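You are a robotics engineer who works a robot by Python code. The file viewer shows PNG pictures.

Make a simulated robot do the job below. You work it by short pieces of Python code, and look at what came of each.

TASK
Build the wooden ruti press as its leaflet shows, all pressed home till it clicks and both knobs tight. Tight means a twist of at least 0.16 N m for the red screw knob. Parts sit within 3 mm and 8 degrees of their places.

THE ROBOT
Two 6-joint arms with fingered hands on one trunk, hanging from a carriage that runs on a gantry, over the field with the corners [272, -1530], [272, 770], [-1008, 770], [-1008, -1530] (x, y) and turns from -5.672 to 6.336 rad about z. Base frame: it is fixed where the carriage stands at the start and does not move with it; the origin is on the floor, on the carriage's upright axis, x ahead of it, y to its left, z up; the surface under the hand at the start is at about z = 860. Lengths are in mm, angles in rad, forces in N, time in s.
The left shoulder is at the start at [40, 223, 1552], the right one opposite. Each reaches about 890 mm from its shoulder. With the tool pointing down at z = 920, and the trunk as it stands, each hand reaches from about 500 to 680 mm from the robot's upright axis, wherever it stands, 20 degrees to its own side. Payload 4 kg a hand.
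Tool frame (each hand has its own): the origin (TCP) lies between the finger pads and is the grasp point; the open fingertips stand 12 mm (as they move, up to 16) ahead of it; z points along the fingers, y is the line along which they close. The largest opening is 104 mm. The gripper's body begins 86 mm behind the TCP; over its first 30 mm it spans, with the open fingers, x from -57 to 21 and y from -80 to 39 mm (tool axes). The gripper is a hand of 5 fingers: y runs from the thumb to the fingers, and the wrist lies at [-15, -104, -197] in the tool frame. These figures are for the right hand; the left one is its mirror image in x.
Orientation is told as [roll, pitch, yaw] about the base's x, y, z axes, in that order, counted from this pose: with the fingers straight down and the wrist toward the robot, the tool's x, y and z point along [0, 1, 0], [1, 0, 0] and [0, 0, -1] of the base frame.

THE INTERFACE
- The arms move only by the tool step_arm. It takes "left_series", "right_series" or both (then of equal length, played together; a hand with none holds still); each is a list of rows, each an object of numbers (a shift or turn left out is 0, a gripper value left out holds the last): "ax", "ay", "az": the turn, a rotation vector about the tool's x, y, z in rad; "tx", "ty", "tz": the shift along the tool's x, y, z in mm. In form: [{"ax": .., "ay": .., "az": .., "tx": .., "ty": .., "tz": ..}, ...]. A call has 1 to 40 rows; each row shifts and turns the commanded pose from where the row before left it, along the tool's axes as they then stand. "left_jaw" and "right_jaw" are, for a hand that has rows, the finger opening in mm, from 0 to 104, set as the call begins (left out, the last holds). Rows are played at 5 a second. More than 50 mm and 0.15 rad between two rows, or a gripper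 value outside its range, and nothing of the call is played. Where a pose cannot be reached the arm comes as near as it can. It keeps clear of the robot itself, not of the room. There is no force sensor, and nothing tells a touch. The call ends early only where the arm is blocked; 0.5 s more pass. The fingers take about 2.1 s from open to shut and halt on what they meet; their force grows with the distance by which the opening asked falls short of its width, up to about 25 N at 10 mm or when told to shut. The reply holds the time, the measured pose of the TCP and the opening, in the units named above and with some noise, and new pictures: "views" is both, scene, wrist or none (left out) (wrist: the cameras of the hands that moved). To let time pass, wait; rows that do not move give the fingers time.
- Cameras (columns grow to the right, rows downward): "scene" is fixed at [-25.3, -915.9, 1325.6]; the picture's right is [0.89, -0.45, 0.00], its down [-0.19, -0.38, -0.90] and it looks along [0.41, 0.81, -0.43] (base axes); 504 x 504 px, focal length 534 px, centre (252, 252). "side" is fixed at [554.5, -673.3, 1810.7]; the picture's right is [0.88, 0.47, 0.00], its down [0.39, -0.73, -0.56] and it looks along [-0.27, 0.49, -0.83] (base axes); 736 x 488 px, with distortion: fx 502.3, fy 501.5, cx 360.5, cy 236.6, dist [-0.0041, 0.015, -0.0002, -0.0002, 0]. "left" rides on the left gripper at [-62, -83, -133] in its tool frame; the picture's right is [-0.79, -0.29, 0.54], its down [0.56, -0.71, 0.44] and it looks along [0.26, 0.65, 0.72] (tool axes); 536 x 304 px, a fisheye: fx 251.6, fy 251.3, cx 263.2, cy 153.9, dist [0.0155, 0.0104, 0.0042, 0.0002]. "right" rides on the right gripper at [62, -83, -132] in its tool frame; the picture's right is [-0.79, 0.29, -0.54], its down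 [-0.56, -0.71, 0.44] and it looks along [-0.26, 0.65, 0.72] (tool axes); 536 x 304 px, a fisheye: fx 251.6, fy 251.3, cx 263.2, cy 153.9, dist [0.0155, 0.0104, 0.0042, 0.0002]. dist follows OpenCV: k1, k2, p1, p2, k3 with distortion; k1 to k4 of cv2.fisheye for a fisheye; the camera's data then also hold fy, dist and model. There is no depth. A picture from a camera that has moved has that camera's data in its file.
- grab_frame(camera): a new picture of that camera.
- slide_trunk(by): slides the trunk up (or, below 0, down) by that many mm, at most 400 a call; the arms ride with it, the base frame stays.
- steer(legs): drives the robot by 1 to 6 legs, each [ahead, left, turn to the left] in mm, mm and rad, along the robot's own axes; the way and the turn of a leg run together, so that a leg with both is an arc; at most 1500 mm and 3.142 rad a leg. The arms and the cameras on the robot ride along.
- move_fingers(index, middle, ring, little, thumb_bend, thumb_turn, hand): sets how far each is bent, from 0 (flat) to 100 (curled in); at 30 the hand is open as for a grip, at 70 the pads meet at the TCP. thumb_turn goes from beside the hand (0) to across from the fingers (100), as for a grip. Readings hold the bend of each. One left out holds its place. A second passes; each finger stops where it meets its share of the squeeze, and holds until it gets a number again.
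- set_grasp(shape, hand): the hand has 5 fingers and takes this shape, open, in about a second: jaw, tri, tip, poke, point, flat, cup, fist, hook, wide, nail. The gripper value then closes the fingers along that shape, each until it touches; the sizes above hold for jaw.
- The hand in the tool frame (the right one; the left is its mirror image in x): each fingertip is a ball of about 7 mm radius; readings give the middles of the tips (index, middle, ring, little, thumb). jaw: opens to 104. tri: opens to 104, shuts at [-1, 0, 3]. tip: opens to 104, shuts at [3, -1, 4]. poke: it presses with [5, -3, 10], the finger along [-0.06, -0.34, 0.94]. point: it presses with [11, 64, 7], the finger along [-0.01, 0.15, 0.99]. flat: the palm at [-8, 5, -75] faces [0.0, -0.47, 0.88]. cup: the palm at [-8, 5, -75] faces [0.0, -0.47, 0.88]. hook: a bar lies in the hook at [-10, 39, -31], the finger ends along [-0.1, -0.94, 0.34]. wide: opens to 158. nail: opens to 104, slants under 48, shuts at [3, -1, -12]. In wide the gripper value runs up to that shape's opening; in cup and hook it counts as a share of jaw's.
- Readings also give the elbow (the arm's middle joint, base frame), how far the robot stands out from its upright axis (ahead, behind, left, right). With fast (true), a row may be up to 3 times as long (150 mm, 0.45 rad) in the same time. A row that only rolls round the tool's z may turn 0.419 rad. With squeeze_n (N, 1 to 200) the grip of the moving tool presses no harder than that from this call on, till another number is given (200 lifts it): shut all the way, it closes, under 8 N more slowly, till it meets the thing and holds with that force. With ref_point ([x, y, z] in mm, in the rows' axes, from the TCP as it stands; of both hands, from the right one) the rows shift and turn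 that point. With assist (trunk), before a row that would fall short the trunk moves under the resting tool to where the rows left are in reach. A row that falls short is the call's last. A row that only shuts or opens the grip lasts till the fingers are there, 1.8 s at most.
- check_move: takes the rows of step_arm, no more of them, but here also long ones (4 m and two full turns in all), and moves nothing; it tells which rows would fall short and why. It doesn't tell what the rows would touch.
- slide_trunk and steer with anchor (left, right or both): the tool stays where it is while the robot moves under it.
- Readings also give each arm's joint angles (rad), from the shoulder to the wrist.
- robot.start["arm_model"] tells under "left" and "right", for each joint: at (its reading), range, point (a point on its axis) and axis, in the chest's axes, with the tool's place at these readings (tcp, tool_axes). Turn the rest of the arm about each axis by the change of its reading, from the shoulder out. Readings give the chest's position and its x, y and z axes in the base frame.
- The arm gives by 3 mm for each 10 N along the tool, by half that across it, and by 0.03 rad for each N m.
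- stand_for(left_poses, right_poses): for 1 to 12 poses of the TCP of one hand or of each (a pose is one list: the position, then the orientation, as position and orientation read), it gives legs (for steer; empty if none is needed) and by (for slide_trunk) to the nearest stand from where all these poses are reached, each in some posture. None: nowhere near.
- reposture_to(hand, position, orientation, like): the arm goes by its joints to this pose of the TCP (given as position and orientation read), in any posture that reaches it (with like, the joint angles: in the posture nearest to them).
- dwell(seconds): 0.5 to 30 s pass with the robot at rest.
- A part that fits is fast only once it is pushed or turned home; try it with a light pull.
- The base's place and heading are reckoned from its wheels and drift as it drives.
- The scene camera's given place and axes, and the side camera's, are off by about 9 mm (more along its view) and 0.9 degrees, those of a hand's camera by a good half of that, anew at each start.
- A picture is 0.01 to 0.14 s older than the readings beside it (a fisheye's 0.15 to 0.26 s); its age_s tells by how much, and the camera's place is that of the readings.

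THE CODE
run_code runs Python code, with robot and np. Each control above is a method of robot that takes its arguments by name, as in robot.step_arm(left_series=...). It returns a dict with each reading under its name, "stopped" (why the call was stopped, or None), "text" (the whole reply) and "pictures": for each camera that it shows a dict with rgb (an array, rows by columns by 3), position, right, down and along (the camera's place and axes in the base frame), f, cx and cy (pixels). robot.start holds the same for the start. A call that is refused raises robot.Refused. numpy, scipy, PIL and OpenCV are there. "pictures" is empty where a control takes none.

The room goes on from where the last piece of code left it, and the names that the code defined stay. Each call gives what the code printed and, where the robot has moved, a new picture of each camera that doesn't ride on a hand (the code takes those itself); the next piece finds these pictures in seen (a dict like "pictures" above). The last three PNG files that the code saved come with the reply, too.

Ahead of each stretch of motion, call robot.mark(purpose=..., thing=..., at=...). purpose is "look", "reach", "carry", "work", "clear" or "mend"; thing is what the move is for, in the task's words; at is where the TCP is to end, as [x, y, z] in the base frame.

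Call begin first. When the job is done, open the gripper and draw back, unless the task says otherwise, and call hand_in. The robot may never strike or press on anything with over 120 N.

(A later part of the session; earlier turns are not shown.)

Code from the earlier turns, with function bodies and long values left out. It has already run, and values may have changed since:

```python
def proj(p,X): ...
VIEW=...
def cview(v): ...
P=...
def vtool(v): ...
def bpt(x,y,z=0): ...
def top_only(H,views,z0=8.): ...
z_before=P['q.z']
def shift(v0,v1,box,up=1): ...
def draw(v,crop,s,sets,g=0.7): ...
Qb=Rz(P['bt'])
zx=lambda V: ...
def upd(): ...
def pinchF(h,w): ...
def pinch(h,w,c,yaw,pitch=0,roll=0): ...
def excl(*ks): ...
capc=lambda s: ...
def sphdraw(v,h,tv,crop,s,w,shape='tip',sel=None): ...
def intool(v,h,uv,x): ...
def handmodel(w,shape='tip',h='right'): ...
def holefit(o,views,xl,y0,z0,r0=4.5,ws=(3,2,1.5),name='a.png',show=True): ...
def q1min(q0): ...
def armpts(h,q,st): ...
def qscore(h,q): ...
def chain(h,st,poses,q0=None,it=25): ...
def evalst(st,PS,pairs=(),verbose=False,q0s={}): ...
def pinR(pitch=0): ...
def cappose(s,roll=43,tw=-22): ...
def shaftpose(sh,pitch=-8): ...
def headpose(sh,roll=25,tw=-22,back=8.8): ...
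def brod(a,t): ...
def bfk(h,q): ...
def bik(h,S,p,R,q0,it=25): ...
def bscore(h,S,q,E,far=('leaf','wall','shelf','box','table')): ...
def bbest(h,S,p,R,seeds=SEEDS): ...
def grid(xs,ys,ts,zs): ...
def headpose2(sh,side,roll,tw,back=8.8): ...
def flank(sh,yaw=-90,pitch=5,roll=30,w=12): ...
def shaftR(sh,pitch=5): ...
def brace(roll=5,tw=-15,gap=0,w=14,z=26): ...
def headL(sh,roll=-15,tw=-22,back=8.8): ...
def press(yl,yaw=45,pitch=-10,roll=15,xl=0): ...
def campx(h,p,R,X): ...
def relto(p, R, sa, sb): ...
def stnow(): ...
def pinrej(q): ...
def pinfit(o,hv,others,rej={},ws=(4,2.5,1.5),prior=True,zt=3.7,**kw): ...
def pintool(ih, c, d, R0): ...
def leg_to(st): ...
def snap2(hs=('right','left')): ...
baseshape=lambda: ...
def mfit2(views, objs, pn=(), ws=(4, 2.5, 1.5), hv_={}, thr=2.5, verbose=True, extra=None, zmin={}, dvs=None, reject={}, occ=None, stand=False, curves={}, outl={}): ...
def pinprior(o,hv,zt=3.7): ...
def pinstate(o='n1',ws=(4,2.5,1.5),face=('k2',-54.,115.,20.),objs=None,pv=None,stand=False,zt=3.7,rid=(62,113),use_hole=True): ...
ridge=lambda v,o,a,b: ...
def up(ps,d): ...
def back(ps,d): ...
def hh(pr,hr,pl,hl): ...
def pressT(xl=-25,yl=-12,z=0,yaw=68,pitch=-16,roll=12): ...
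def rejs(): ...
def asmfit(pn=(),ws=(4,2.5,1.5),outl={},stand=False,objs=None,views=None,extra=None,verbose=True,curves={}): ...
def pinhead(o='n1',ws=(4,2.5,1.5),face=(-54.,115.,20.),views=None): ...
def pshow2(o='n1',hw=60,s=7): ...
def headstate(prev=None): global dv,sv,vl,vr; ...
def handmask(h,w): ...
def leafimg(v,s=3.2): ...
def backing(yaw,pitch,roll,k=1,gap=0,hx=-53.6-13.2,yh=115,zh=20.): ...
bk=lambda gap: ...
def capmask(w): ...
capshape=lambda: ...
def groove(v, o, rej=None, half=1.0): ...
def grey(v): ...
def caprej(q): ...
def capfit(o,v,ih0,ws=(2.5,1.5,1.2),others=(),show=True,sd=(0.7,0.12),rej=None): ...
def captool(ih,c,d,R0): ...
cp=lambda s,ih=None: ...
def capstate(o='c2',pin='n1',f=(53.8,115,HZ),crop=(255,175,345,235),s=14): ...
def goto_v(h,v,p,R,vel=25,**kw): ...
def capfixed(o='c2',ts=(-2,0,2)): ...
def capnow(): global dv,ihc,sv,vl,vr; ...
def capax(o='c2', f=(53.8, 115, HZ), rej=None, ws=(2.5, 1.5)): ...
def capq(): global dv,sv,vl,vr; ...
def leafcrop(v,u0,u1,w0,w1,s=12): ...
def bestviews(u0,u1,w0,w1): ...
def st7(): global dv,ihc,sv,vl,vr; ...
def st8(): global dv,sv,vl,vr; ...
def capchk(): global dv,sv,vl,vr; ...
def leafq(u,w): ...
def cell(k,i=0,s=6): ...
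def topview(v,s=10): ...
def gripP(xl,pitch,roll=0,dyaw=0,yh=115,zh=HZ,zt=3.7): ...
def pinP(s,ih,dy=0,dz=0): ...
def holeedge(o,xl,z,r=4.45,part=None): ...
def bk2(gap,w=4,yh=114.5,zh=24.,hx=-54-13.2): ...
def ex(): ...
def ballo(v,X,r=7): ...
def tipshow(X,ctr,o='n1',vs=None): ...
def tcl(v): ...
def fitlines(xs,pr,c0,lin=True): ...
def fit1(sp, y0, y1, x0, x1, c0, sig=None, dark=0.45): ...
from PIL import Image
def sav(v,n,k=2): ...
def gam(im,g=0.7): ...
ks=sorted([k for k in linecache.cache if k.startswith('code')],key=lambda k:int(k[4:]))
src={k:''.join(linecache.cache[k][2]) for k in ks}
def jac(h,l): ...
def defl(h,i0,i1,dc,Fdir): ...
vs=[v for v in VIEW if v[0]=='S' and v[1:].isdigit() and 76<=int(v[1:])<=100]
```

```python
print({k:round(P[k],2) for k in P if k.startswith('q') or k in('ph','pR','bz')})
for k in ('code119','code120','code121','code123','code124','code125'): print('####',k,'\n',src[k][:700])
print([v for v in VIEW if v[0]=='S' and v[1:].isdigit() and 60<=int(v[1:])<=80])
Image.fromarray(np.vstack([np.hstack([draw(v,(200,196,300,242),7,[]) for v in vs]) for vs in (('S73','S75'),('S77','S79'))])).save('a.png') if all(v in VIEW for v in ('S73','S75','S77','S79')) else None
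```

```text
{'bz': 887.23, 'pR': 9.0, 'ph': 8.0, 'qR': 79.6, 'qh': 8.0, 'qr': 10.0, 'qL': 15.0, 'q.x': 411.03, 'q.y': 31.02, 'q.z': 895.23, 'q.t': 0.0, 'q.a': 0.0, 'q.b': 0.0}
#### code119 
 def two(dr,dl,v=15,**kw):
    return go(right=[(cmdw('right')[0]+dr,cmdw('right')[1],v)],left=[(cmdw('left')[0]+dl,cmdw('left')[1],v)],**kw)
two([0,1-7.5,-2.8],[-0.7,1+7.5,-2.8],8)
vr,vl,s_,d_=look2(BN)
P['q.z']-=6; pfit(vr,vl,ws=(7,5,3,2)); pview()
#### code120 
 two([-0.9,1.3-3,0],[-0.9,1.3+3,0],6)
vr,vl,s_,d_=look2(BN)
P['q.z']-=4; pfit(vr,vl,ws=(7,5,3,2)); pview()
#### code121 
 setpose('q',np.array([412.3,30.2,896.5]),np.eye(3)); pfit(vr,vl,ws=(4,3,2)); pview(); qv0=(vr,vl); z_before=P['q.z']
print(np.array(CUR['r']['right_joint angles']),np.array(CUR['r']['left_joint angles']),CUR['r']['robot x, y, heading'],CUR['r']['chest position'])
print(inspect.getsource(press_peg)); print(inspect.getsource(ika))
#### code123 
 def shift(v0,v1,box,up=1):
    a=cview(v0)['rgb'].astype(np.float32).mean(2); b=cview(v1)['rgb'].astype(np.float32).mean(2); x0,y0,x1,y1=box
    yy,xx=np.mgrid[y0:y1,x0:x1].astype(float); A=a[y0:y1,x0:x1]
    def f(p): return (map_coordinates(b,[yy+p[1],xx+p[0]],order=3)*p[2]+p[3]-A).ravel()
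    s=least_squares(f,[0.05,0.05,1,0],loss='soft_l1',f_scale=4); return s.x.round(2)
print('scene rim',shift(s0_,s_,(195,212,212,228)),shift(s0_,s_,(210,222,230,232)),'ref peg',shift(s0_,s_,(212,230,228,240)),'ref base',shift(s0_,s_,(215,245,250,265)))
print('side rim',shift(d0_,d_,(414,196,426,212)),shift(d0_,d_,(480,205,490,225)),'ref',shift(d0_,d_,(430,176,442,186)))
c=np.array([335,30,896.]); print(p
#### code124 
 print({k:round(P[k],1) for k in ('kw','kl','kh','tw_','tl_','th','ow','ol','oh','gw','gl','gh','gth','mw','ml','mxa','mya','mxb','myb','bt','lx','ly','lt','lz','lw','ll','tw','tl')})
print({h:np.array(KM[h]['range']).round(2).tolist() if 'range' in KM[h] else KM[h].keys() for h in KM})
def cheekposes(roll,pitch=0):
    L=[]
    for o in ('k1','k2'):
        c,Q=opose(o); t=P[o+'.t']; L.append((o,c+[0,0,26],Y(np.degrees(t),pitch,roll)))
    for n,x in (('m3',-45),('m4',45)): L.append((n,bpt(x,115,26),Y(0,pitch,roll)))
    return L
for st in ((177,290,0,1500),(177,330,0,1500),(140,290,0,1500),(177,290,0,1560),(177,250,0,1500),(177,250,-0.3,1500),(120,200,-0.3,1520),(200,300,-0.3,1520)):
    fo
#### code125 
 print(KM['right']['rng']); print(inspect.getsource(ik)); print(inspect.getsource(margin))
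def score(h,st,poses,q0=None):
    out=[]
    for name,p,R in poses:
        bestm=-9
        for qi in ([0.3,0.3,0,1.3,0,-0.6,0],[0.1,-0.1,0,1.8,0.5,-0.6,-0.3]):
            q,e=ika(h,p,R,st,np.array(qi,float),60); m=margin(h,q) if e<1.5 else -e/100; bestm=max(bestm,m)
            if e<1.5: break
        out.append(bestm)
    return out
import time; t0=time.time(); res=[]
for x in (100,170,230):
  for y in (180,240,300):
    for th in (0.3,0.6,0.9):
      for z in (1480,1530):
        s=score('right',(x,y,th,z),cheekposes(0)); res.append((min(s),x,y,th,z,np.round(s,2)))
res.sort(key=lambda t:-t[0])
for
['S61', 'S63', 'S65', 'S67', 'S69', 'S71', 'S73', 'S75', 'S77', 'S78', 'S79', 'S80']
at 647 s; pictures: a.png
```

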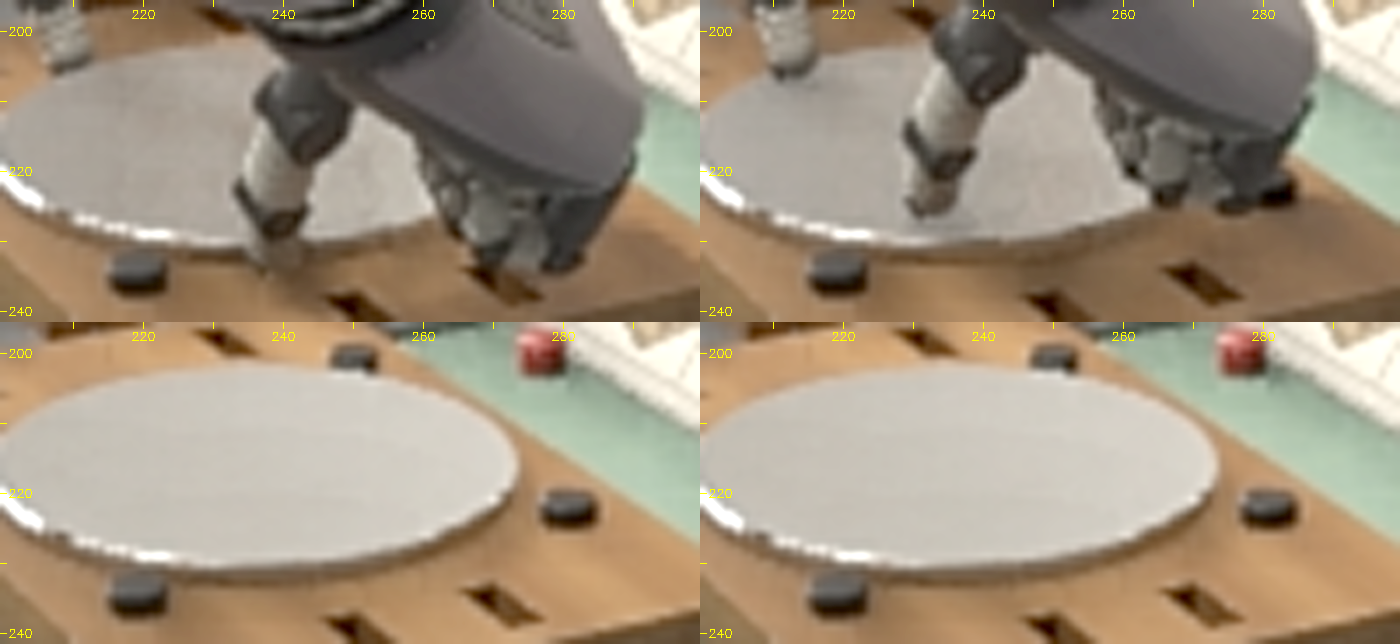

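```python
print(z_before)
for a,b in (('S73','S75'),('S73','S77'),('S75','S77')):
    print(a,b,'rim',shift(a,b,(195,212,212,228)),shift(a,b,(208,224,228,232)),'far rim',shift(a,b,(215,199,228,207)),'peg',shift(a,b,(212,231,228,240)))
print(np.linalg.norm(proj(cview('S85'),bpt(-60,-40,1))-proj(cview('S85'),bpt(-60,-40,0))))
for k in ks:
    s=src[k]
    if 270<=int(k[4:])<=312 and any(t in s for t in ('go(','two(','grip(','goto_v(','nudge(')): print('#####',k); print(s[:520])
```

```text
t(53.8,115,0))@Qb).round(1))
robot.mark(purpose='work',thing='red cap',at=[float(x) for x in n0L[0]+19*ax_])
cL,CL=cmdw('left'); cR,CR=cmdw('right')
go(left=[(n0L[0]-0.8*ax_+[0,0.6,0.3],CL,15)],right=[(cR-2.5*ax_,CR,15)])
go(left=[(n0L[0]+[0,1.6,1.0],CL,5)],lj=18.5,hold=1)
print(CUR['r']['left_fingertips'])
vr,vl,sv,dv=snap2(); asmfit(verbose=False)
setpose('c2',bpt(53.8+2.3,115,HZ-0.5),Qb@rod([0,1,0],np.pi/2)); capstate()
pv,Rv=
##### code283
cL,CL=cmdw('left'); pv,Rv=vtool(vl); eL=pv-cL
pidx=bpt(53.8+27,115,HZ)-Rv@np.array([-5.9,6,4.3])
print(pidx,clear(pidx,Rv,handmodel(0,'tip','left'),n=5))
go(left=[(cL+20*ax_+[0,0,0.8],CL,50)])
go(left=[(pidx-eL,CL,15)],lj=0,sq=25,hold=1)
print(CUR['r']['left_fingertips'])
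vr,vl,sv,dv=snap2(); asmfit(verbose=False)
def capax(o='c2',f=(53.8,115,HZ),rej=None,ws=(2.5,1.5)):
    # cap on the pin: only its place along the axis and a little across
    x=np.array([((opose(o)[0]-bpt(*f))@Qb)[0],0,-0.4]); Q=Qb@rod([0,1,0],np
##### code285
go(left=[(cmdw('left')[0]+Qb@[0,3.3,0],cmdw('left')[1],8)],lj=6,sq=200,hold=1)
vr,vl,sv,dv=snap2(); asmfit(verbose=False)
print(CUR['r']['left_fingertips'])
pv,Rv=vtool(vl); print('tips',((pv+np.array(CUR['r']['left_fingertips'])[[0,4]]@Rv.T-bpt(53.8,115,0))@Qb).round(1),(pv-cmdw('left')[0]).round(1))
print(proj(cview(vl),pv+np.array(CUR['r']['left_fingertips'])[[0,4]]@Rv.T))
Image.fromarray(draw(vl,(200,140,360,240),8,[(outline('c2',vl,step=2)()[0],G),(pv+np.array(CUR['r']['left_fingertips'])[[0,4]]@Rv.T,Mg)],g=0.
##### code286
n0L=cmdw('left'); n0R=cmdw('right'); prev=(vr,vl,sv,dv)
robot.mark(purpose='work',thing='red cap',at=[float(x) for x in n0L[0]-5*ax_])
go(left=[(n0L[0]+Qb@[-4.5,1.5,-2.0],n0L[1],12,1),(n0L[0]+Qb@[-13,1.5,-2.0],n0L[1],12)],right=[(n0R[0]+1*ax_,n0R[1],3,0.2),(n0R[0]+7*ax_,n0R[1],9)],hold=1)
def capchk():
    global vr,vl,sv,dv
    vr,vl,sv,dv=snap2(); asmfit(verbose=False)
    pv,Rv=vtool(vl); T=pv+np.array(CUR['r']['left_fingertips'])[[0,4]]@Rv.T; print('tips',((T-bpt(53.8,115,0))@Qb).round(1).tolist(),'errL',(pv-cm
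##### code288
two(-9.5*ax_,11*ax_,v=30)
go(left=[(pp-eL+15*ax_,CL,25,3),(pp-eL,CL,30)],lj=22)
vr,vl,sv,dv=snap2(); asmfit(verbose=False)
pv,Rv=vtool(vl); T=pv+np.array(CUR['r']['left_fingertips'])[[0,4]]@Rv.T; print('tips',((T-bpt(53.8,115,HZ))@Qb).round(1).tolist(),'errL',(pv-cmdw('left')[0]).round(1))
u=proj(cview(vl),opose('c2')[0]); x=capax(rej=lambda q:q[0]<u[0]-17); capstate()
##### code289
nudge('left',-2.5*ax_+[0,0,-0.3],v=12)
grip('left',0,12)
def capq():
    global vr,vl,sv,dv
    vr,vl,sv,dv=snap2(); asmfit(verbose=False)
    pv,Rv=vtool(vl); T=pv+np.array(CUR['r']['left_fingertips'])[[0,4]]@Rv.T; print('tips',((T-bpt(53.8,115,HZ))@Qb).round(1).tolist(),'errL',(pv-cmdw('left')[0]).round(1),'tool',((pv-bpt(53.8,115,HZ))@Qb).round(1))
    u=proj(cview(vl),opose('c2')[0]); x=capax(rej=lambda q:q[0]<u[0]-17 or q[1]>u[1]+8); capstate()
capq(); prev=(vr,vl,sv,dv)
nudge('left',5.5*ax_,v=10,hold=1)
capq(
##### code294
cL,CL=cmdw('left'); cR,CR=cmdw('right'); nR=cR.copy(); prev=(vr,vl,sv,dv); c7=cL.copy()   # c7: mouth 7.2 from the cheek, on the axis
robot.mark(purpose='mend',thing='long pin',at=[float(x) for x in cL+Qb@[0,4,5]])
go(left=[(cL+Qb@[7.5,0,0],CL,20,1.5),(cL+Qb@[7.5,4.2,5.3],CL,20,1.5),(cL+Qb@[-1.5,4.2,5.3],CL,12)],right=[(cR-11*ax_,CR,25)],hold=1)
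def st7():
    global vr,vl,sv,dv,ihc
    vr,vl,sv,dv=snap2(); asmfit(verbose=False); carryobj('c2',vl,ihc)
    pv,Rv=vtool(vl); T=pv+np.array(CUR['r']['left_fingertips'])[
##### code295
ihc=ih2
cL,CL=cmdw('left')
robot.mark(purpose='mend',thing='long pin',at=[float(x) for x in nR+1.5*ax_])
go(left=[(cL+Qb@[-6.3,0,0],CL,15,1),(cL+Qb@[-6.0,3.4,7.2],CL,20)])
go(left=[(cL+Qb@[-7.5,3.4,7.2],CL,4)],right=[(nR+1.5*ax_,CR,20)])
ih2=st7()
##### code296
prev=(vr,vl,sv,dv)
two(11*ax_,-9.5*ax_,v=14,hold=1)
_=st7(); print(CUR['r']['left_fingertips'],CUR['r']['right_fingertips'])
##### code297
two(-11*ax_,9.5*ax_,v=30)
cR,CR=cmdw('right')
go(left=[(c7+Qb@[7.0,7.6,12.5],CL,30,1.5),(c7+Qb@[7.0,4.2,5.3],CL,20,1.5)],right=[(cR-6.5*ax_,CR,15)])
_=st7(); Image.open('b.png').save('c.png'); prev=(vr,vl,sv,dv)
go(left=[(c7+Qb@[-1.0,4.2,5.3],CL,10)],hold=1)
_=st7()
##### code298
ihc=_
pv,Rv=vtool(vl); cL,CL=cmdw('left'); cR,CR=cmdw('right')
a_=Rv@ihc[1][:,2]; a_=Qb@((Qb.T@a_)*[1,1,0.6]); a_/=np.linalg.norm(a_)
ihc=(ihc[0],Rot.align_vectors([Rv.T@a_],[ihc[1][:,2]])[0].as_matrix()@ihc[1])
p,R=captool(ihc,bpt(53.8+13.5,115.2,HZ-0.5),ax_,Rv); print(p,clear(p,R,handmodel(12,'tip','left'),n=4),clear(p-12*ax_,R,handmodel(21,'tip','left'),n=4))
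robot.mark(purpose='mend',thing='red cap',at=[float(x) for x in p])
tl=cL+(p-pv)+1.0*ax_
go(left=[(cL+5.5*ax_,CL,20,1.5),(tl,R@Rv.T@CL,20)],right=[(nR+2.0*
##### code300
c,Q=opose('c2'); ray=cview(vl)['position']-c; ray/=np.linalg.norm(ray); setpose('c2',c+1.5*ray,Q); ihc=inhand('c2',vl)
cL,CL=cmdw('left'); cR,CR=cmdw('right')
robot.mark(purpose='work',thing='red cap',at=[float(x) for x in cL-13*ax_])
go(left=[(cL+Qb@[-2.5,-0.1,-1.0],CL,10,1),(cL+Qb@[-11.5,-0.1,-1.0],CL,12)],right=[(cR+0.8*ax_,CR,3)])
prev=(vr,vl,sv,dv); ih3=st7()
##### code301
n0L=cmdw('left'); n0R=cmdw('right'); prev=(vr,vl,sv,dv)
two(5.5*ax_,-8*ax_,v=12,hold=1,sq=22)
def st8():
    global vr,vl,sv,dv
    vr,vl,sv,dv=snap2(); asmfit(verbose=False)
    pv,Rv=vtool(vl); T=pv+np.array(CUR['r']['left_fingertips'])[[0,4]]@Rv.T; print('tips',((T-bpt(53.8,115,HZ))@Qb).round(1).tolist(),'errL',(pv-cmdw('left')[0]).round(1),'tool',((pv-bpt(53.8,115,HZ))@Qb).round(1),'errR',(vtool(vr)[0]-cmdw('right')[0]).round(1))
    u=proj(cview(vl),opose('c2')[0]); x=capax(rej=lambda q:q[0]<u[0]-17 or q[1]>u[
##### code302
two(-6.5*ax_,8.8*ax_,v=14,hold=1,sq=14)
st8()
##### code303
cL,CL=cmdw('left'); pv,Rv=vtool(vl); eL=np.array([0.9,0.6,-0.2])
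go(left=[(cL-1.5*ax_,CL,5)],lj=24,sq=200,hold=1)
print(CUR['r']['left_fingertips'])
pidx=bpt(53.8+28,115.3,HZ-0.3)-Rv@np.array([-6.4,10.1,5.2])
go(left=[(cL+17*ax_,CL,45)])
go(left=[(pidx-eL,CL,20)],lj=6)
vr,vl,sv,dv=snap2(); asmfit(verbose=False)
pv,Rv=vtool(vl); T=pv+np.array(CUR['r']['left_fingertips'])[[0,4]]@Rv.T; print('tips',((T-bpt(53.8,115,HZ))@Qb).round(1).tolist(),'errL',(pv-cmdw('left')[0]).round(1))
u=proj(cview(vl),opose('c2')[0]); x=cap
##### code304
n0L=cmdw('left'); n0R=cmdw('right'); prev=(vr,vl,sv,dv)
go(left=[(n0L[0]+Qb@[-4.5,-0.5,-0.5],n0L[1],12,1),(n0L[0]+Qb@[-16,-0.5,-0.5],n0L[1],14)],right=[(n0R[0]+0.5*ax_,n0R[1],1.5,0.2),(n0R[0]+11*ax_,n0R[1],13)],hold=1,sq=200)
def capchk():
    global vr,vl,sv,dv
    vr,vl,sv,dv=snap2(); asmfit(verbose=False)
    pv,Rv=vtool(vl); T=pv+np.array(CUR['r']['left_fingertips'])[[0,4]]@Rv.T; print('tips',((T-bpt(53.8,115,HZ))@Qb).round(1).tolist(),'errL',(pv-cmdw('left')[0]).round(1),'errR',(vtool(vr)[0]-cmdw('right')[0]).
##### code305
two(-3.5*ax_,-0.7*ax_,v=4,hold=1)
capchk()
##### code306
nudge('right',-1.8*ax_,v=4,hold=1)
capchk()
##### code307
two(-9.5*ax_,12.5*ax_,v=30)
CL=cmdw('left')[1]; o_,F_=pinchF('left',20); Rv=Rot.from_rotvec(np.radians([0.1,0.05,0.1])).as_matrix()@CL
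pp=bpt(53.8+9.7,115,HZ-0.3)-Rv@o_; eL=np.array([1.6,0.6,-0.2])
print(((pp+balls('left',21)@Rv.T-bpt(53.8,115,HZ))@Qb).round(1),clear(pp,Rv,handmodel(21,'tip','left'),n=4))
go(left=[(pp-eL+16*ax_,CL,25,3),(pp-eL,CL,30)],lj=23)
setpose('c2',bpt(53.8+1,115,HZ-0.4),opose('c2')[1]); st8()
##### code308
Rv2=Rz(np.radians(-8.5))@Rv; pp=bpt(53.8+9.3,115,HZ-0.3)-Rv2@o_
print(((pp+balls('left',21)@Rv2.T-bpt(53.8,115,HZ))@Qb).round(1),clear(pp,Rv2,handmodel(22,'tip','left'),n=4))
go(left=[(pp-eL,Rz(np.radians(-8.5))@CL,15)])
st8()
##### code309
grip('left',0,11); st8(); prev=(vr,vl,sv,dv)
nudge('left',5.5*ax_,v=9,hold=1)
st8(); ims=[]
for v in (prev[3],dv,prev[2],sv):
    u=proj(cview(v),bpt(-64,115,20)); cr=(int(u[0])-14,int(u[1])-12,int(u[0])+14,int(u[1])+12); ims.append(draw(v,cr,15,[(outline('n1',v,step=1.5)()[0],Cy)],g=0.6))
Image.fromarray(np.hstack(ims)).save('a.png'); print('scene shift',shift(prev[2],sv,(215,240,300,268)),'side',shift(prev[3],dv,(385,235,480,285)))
at 647 s; pictures: none, as the robot has not moved
```

```python
print(z_before)
for a,b in (('S73','S75'),('S73','S77'),('S75','S77')):
    print(a,b,'rim',shift(a,b,(195,212,212,228)),shift(a,b,(208,224,228,232)),'far rim',shift(a,b,(215,199,228,207)),'peg',shift(a,b,(212,231,228,240)))
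print(np.linalg.norm(proj(cview('S85'),bpt(-60,-40,1))-proj(cview('S85'),bpt(-60,-40,0))))
for a,b in (('D73','D77'),('D73','D75')): print(a,b,'rim',shift(a,b,(414,196,426,212)),shift(a,b,(480,205,490,225)),'ref',shift(a,b,(430,176,442,186)))
print(proj(cview('D73'),bpt(0,0,1))-proj(cview('D73'),bpt(0,0,0)))
```

```text
896.0222275851794
S73 S75 rim [ 0.06  0.04  0.99 -1.45] [-0.02  0.03  0.98  0.53] far rim [0.11 0.14 0.9  6.45] peg [0.04 0.04 0.98 2.34]
S73 S77 rim [ 0.13 -0.05  0.75 15.04] [ 0.11 -0.16  0.81  3.95] far rim [  0.05   0.05   1.37 -94.65] peg [-0.04  0.02  0.95  0.35]
S75 S77 rim [ 0.02 -0.07  0.84  7.51] [ 0.25 -0.11  0.86  1.27] far rim [   0.06   -0.06    1.46 -103.93] peg [ 0.01  0.06  0.96 -1.53]
0.4539258149294919
D73 D77 rim [ 0.03 -0.07  0.99 -2.21] [-0.    0.03  0.69  0.2 ] ref [ 0.02  0.02  1.   -2.81]
D73 D75 rim [ 4.68 -6.69  0.9  13.33] [-0.25  1.04  1.    4.43] ref [ 0.01 -0.02  1.04 -1.5 ]
[ 0.063 -0.261]
at 647 s; pictures: none, as the robot has not moved
```

```python
res=[]
for v in VIEW:
    if v[0] in 'RL' and v[1:].isdigit() and 73<=int(v[1:])<=260:
        cam=cview(v); d=cam['position']-bpt(0,0,4); hd=np.hypot(*d[:2]); res.append((int(v[1:]),v,((cam['position']-bpt(0,0,0))@Qb).round(0).tolist()))
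print([r[1:] for r in res if r[0]<=97]); print([r[1:] for r in res if r[2][2]<50 and r[0]>97][::3])
Image.fromarray(gam(cview('R88')['rgb'])).resize((1608,912),Image.LANCZOS).save('a.png')
Image.fromarray(gam(cview('R96')['rgb'])).resize((1608,912),Image.LANCZOS).save('b.png')
```

```text
[('R73', [-64.0, -98.0, 161.0]), ('L74', [-58.0, 110.0, 159.0]), ('R75', [-57.0, -75.0, 168.0]), ('L76', [-53.0, 90.0, 165.0]), ('R77', [-101.0, -419.0, 238.0]), ('R78', [-101.0, -416.0, 174.0]), ('R79', [-101.0, -420.0, 285.0]), ('R80', [-27.0, 157.0, 199.0]), ('R81', [-25.0, 155.0, 189.0]), ('R82', [-27.0, 155.0, 191.0]), ('R83', [-30.0, 155.0, 193.0]), ('R84', [-31.0, 156.0, 185.0]), ('R85', [-30.0, 156.0, 164.0]), ('R86', [-31.0, 155.0, 160.0]), ('R87', [-34.0, 157.0, 164.0]), ('R88', [-30.0, 153.0, 216.0]), ('R89', [151.0, -345.0, 232.0]), ('R90', [149.0, -342.0, 165.0]), ('R91', [75.0, -248.0, 264.0]), ('R92', [-124.0, 157.0, 193.0]), ('R93', [-122.0, 159.0, 192.0]), ('R94', [-123.0, 162.0, 185.0]), ('R95', [-121.0, 162.0, 163.0]), ('R96', [-120.0, 161.0, 164.0]), ('R97', [38.0, 172.0, 159.0])]
[('L177', [31.0, 197.0, 27.0]), ('R182', [-220.0, 29.0, 49.0]), ('R185', [-217.0, 29.0, 49.0]), ('R188', [-217.0, 29.0, 49.0]), ('R195', [-217.0, 30.0, 49.0]), ('R201', [-216.0, 29.0, 49.0]), ('R222', [-304.0, 22.0, 47.0]), ('R225', [-224.0, 24.0, 48.0]), ('R228', [-220.0, 25.0, 48.0]), ('R231', [-220.0, 24.0, 48.0]), ('R234', [-221.0, 23.0, 48.0]), ('R237', [-224.0, 19.0, 48.0])]
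at 647 s; pictures: a.png, b.png
```

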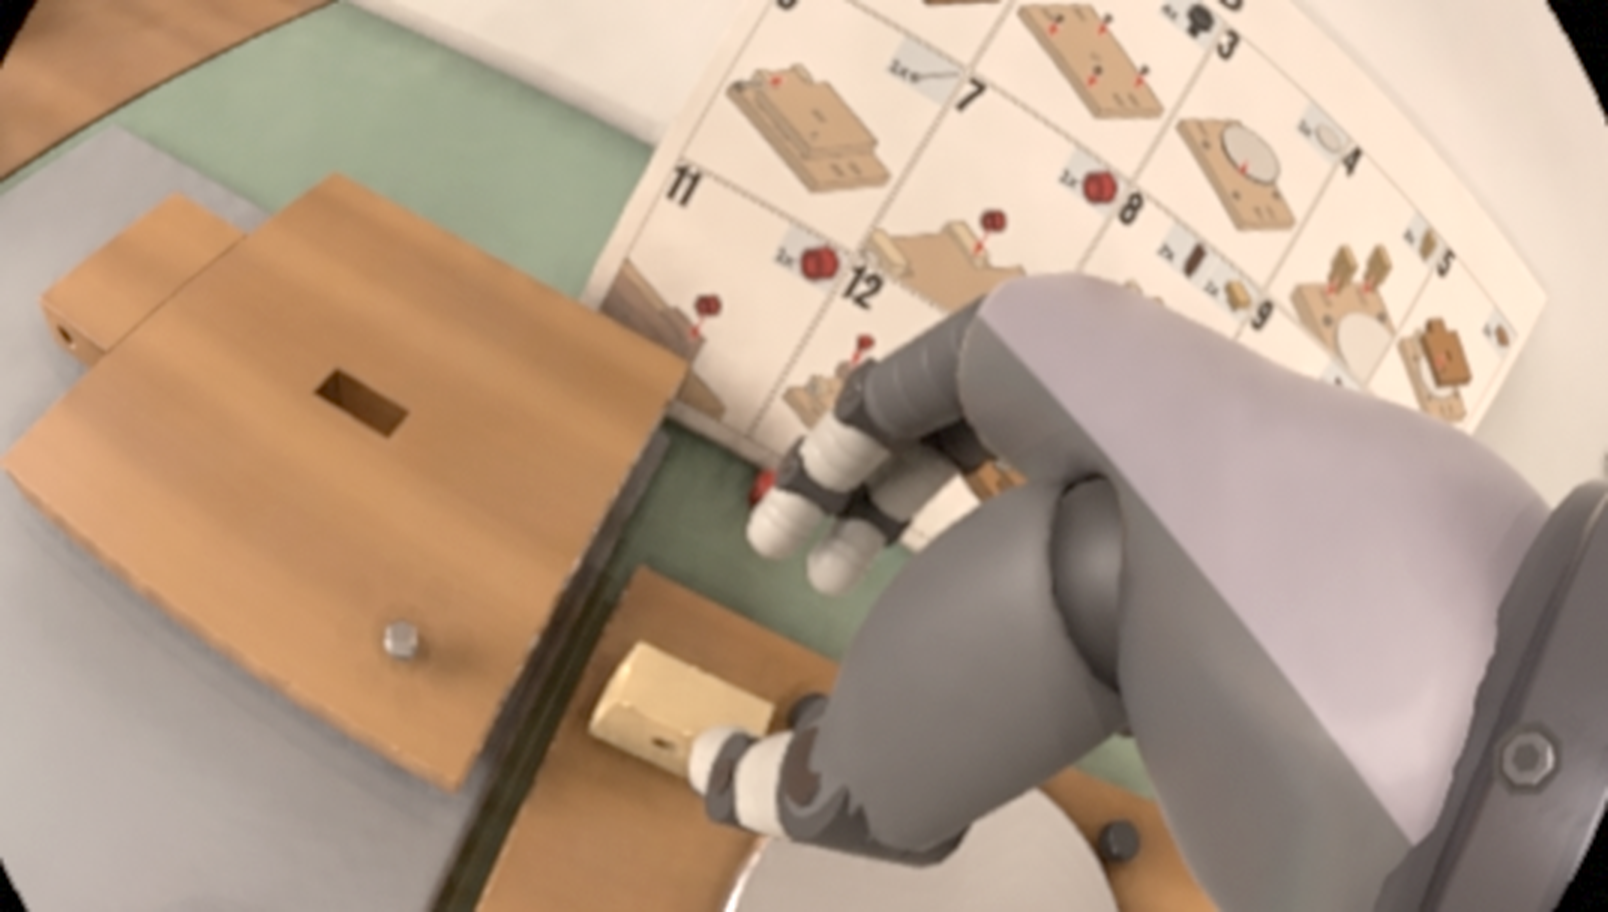

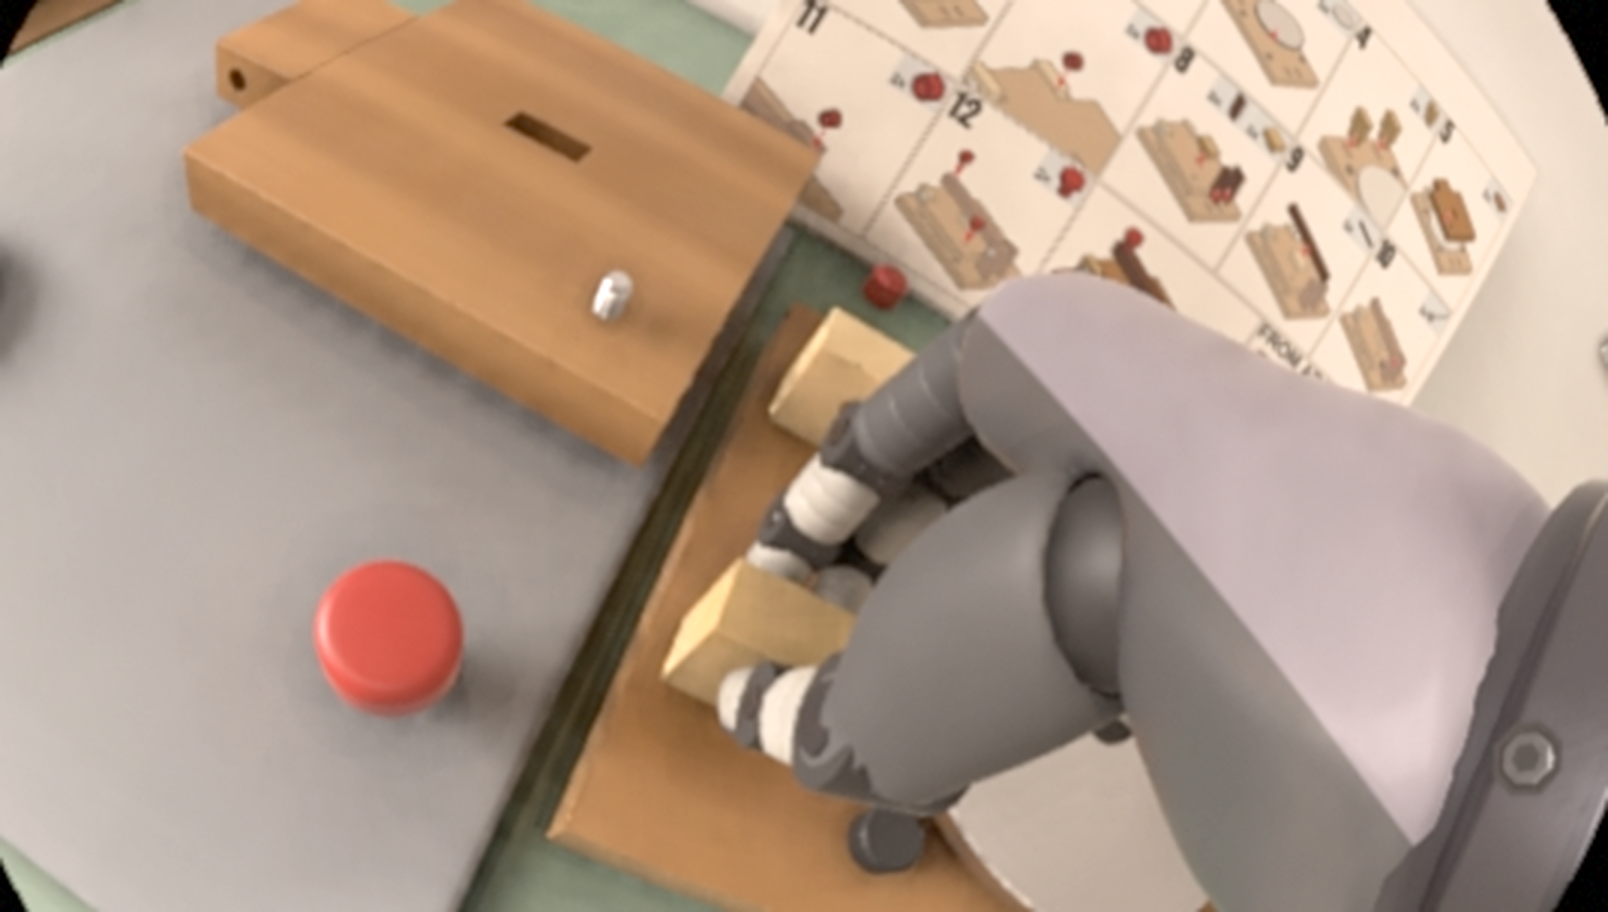

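```python
print([(r[1],r[2]) for r in res if r[0]>97 and r[2][2]<75 and r[1][0]=='L'][:40])
Image.fromarray(gam(cview('L177')['rgb'],0.55)).resize((1608,912),Image.LANCZOS).save('a.png')
Image.fromarray(gam(cview('R222')['rgb'],0.55)).resize((1608,912),Image.LANCZOS).save('b.png')
```

```text
[('L176', [27.0, 198.0, 56.0]), ('L177', [31.0, 197.0, 27.0]), ('L178', [32.0, 196.0, 25.0]), ('L179', [28.0, 198.0, 55.0]), ('L180', [28.0, 198.0, 55.0])]
at 647 s; pictures: a.png, b.png
```

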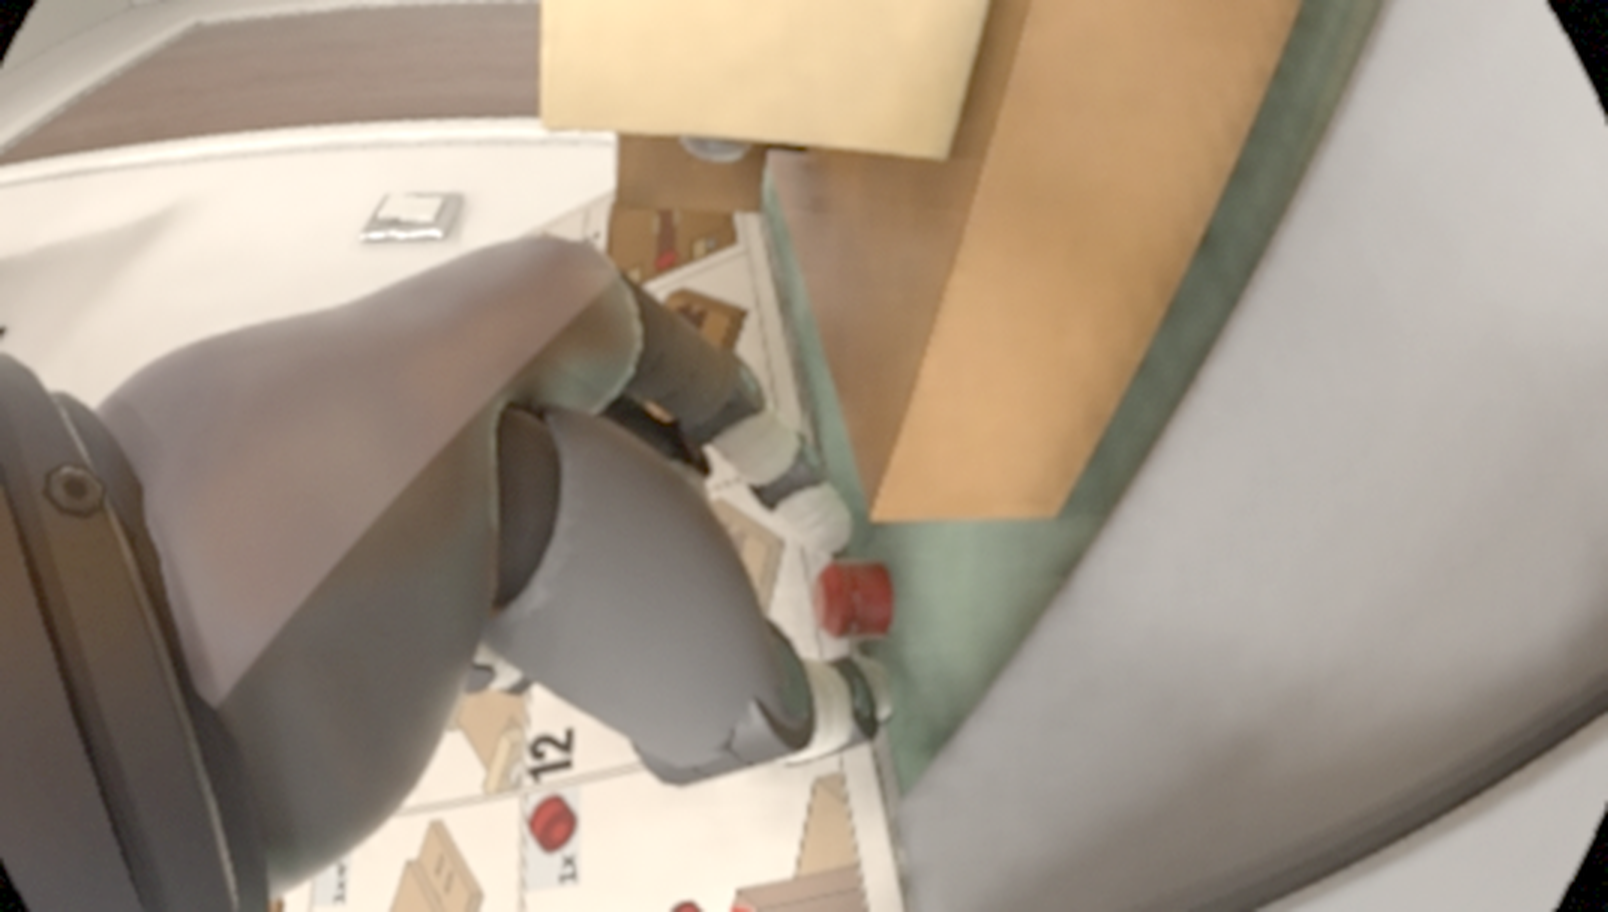

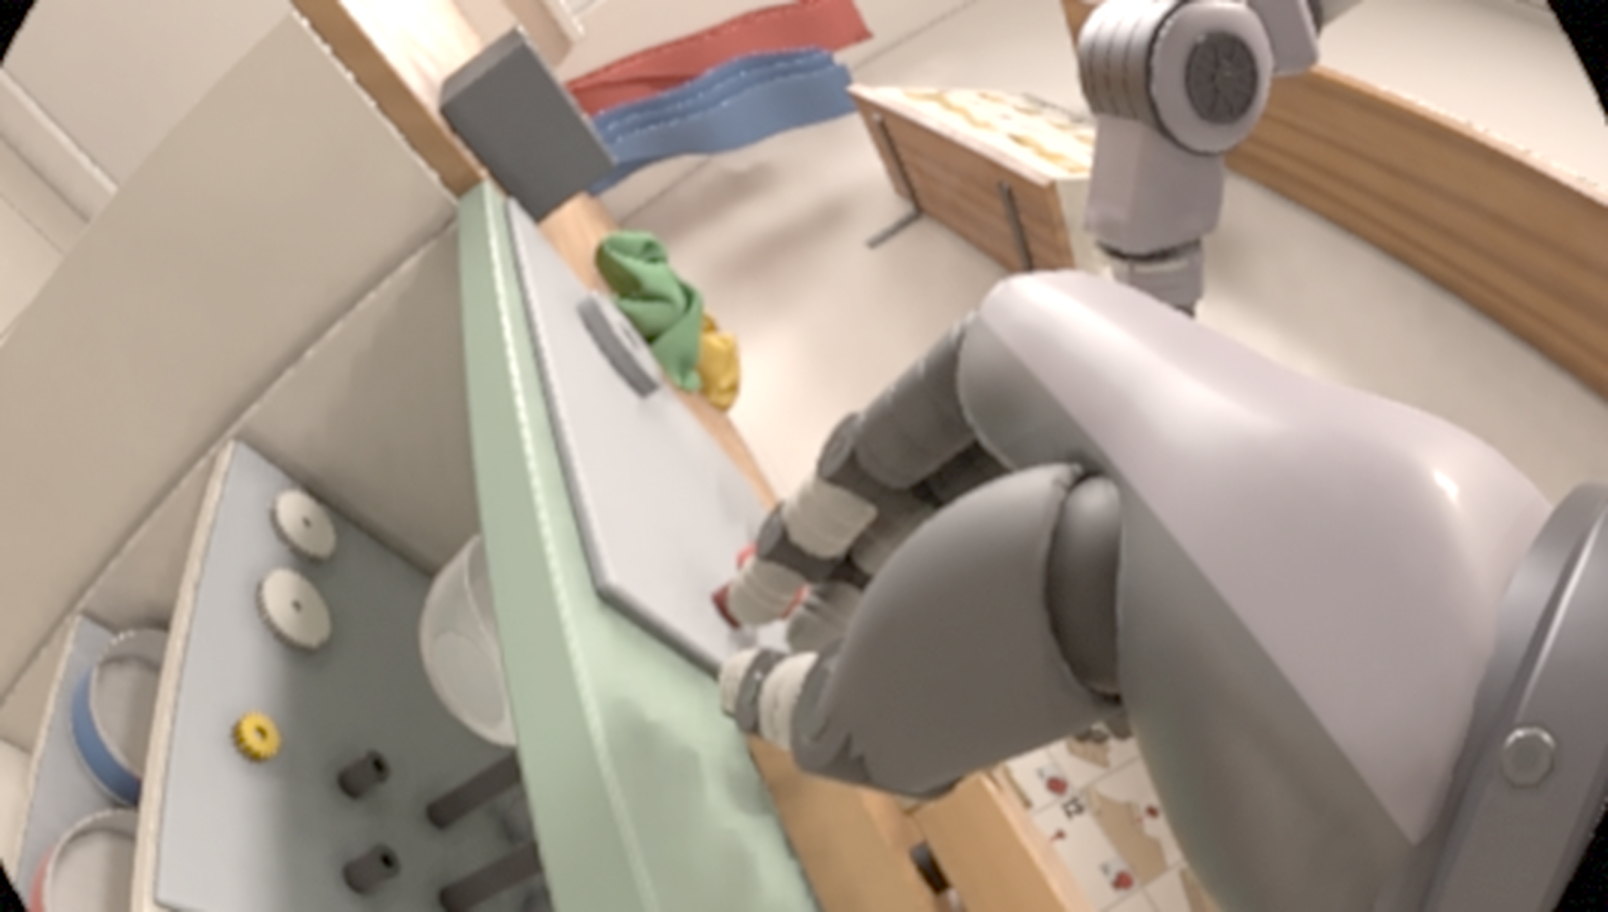

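```python
def ringw(R,z,a0=0,a1=360,n=120): a=np.radians(np.linspace(a0,a1,n)); return np.array([bpt(R*np.cos(t),R*np.sin(t),z) for t in a])
Image.fromarray(np.vstack([draw('R73',(100,130,360,304),5,[],g=0.7),])).save('a.png')
Image.fromarray(np.vstack([draw('R75',(100,130,360,304),5,[],g=0.7),])).save('b.png')
Image.fromarray(np.vstack([draw('R93',(260,220,440,304),8,[],g=0.7),])).save('c.png')
```

```text
at 647 s; pictures: a.png, b.png, c.png
```

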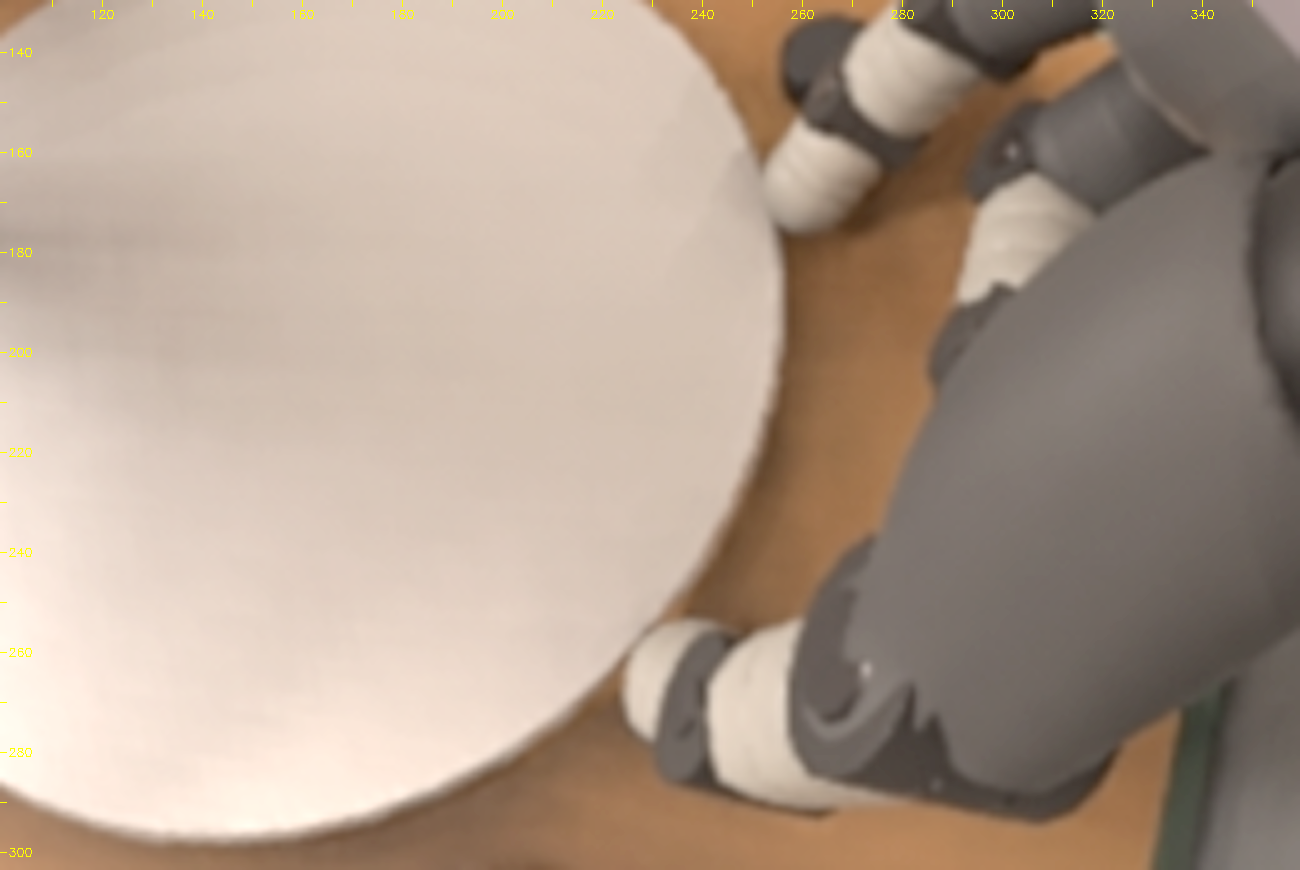

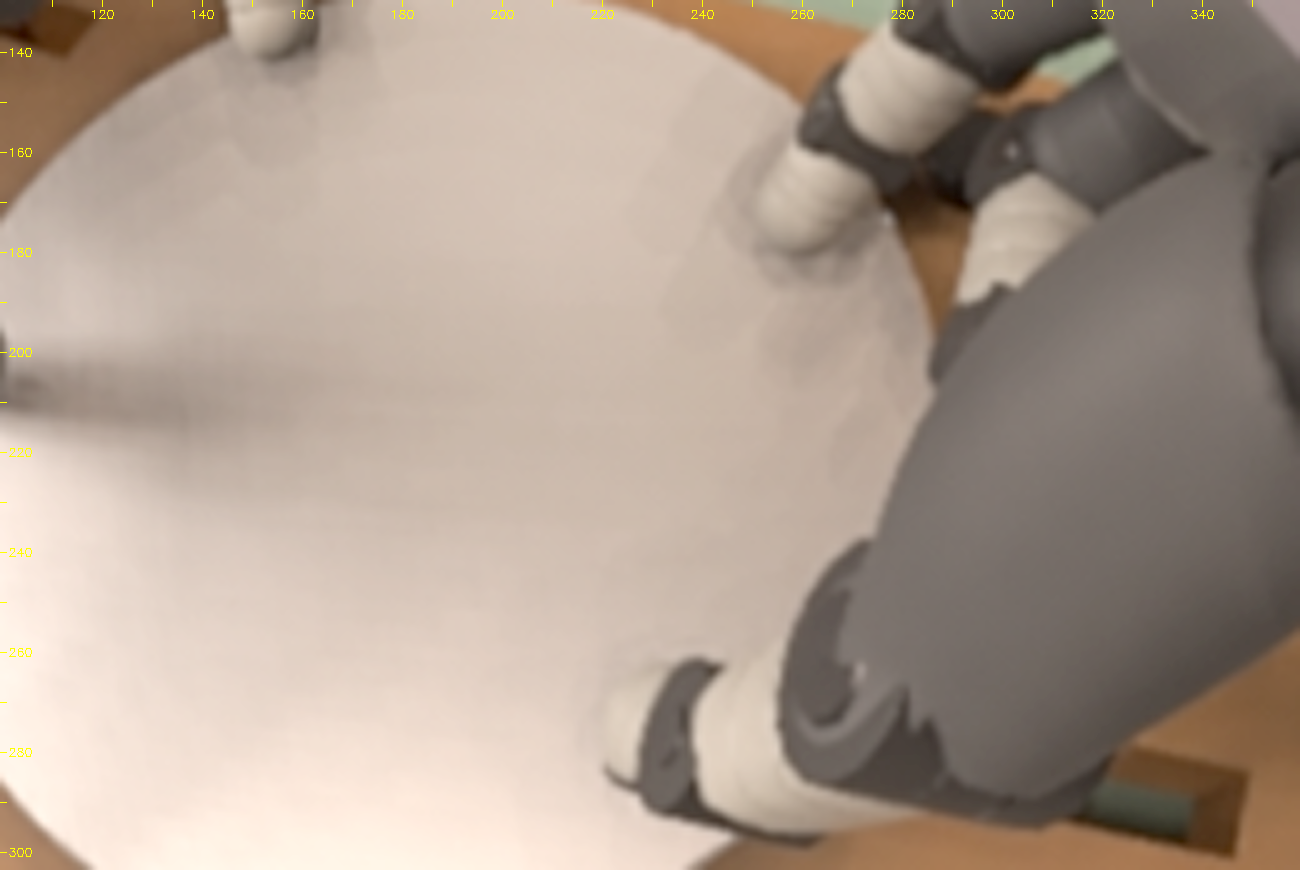

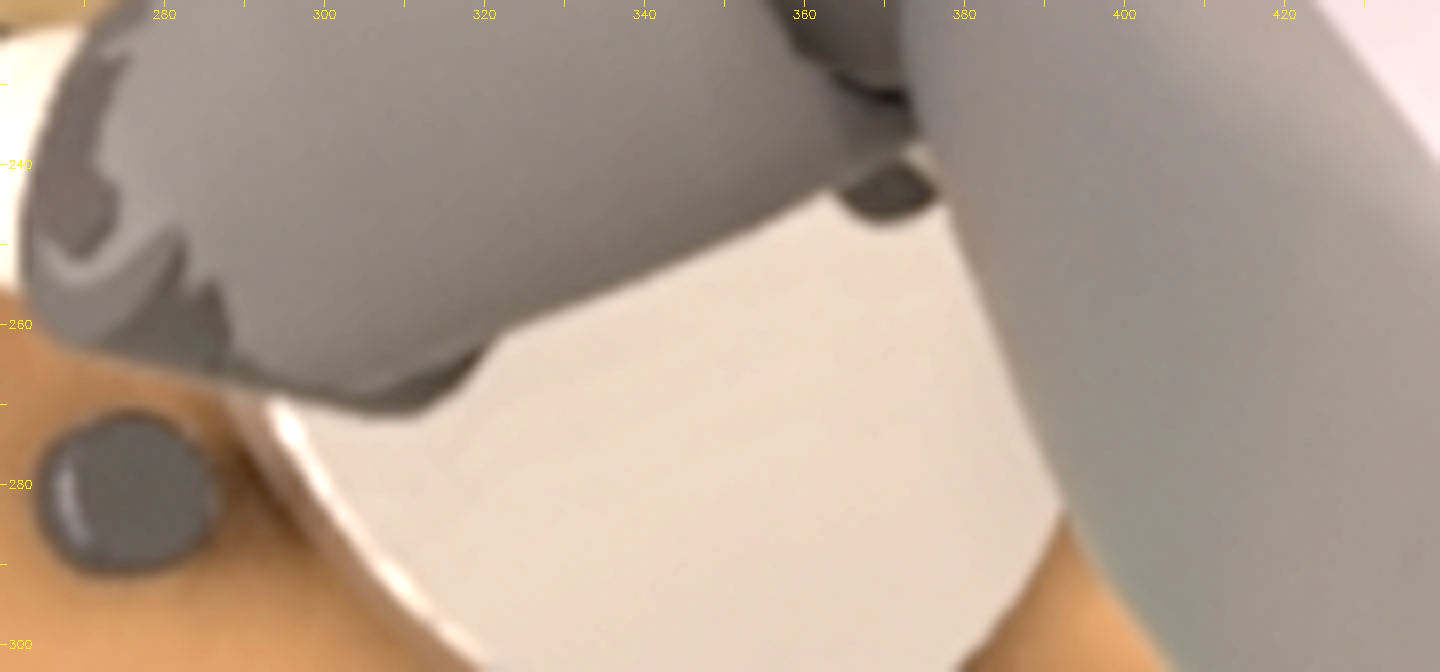

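```python
c0=np.array([343.,427,884])
L_=[]
for v in VIEW:
    n=int(v[1:]) if v[1:].isdigit() else 0
    if n>61: continue
    cam=cview(v); u=proj(cam,c0[None])[0]; h,w=cam['rgb'].shape[:2]; d=cam['position']-c0
    if (-d)@cam['along']>0 and -40<u[0]<w+40 and -30<u[1]<h+30 and v[0] in 'RL': L_.append((v,int(np.linalg.norm(d)),int(np.degrees(np.arcsin(d[2]/np.linalg.norm(d)))),u.round().tolist()))
print(L_)
print(proj(cview('R237'),bpt(-80,0,4)[None]),proj(cview('R222'),bpt(-80,0,4)[None]),proj(cview('R182'),bpt(-80,0,4)[None]))
Image.fromarray(np.vstack([draw('scene',(100,150,190,200),14,[],g=0.8),draw('S77',(195,205,285,245),14,[],g=0.8)])).save('a.png')
```

```text
[('R6', 383, 25, [163.0, -20.0]), ('R7', 386, 24, [164.0, -22.0]), ('R8', 383, 23, [166.0, -28.0]), ('R9', 382, 23, [167.0, -30.0]), ('R10', 388, 24, [164.0, -21.0]), ('R11', 385, 23, [165.0, -24.0]), ('R12', 388, 24, [164.0, -22.0]), ('R13', 382, 23, [165.0, -26.0]), ('R27', 558, 19, [182.0, -2.0]), ('R28', 554, 17, [183.0, -11.0]), ('R29', 554, 17, [182.0, -11.0]), ('R47', 471, 10, [269.0, 42.0]), ('R48', 467, 7, [280.0, 38.0]), ('R49', 468, 7, [281.0, 38.0]), ('R50', 458, 20, [302.0, 30.0]), ('R51', 458, 20, [303.0, 29.0]), ('R52', 457, 19, [304.0, 27.0]), ('R53', 457, 19, [304.0, 27.0]), ('R54', 446, 27, [256.0, 34.0]), ('R55', 220, 54, [157.0, 191.0]), ('L56', 223, 53, [366.0, 183.0]), ('R57', 196, 51, [154.0, 176.0]), ('L58', 197, 48, [373.0, 162.0]), ('R59', 194, 52, [158.0, 177.0]), ('L60', 195, 49, [371.0, 163.0]), ('R61', 233, 60, [177.0, 207.0])]
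[[323.441 379.394]] [[347.959 356.754]] [[330.149 398.112]]
at 647 s; pictures: a.png
```

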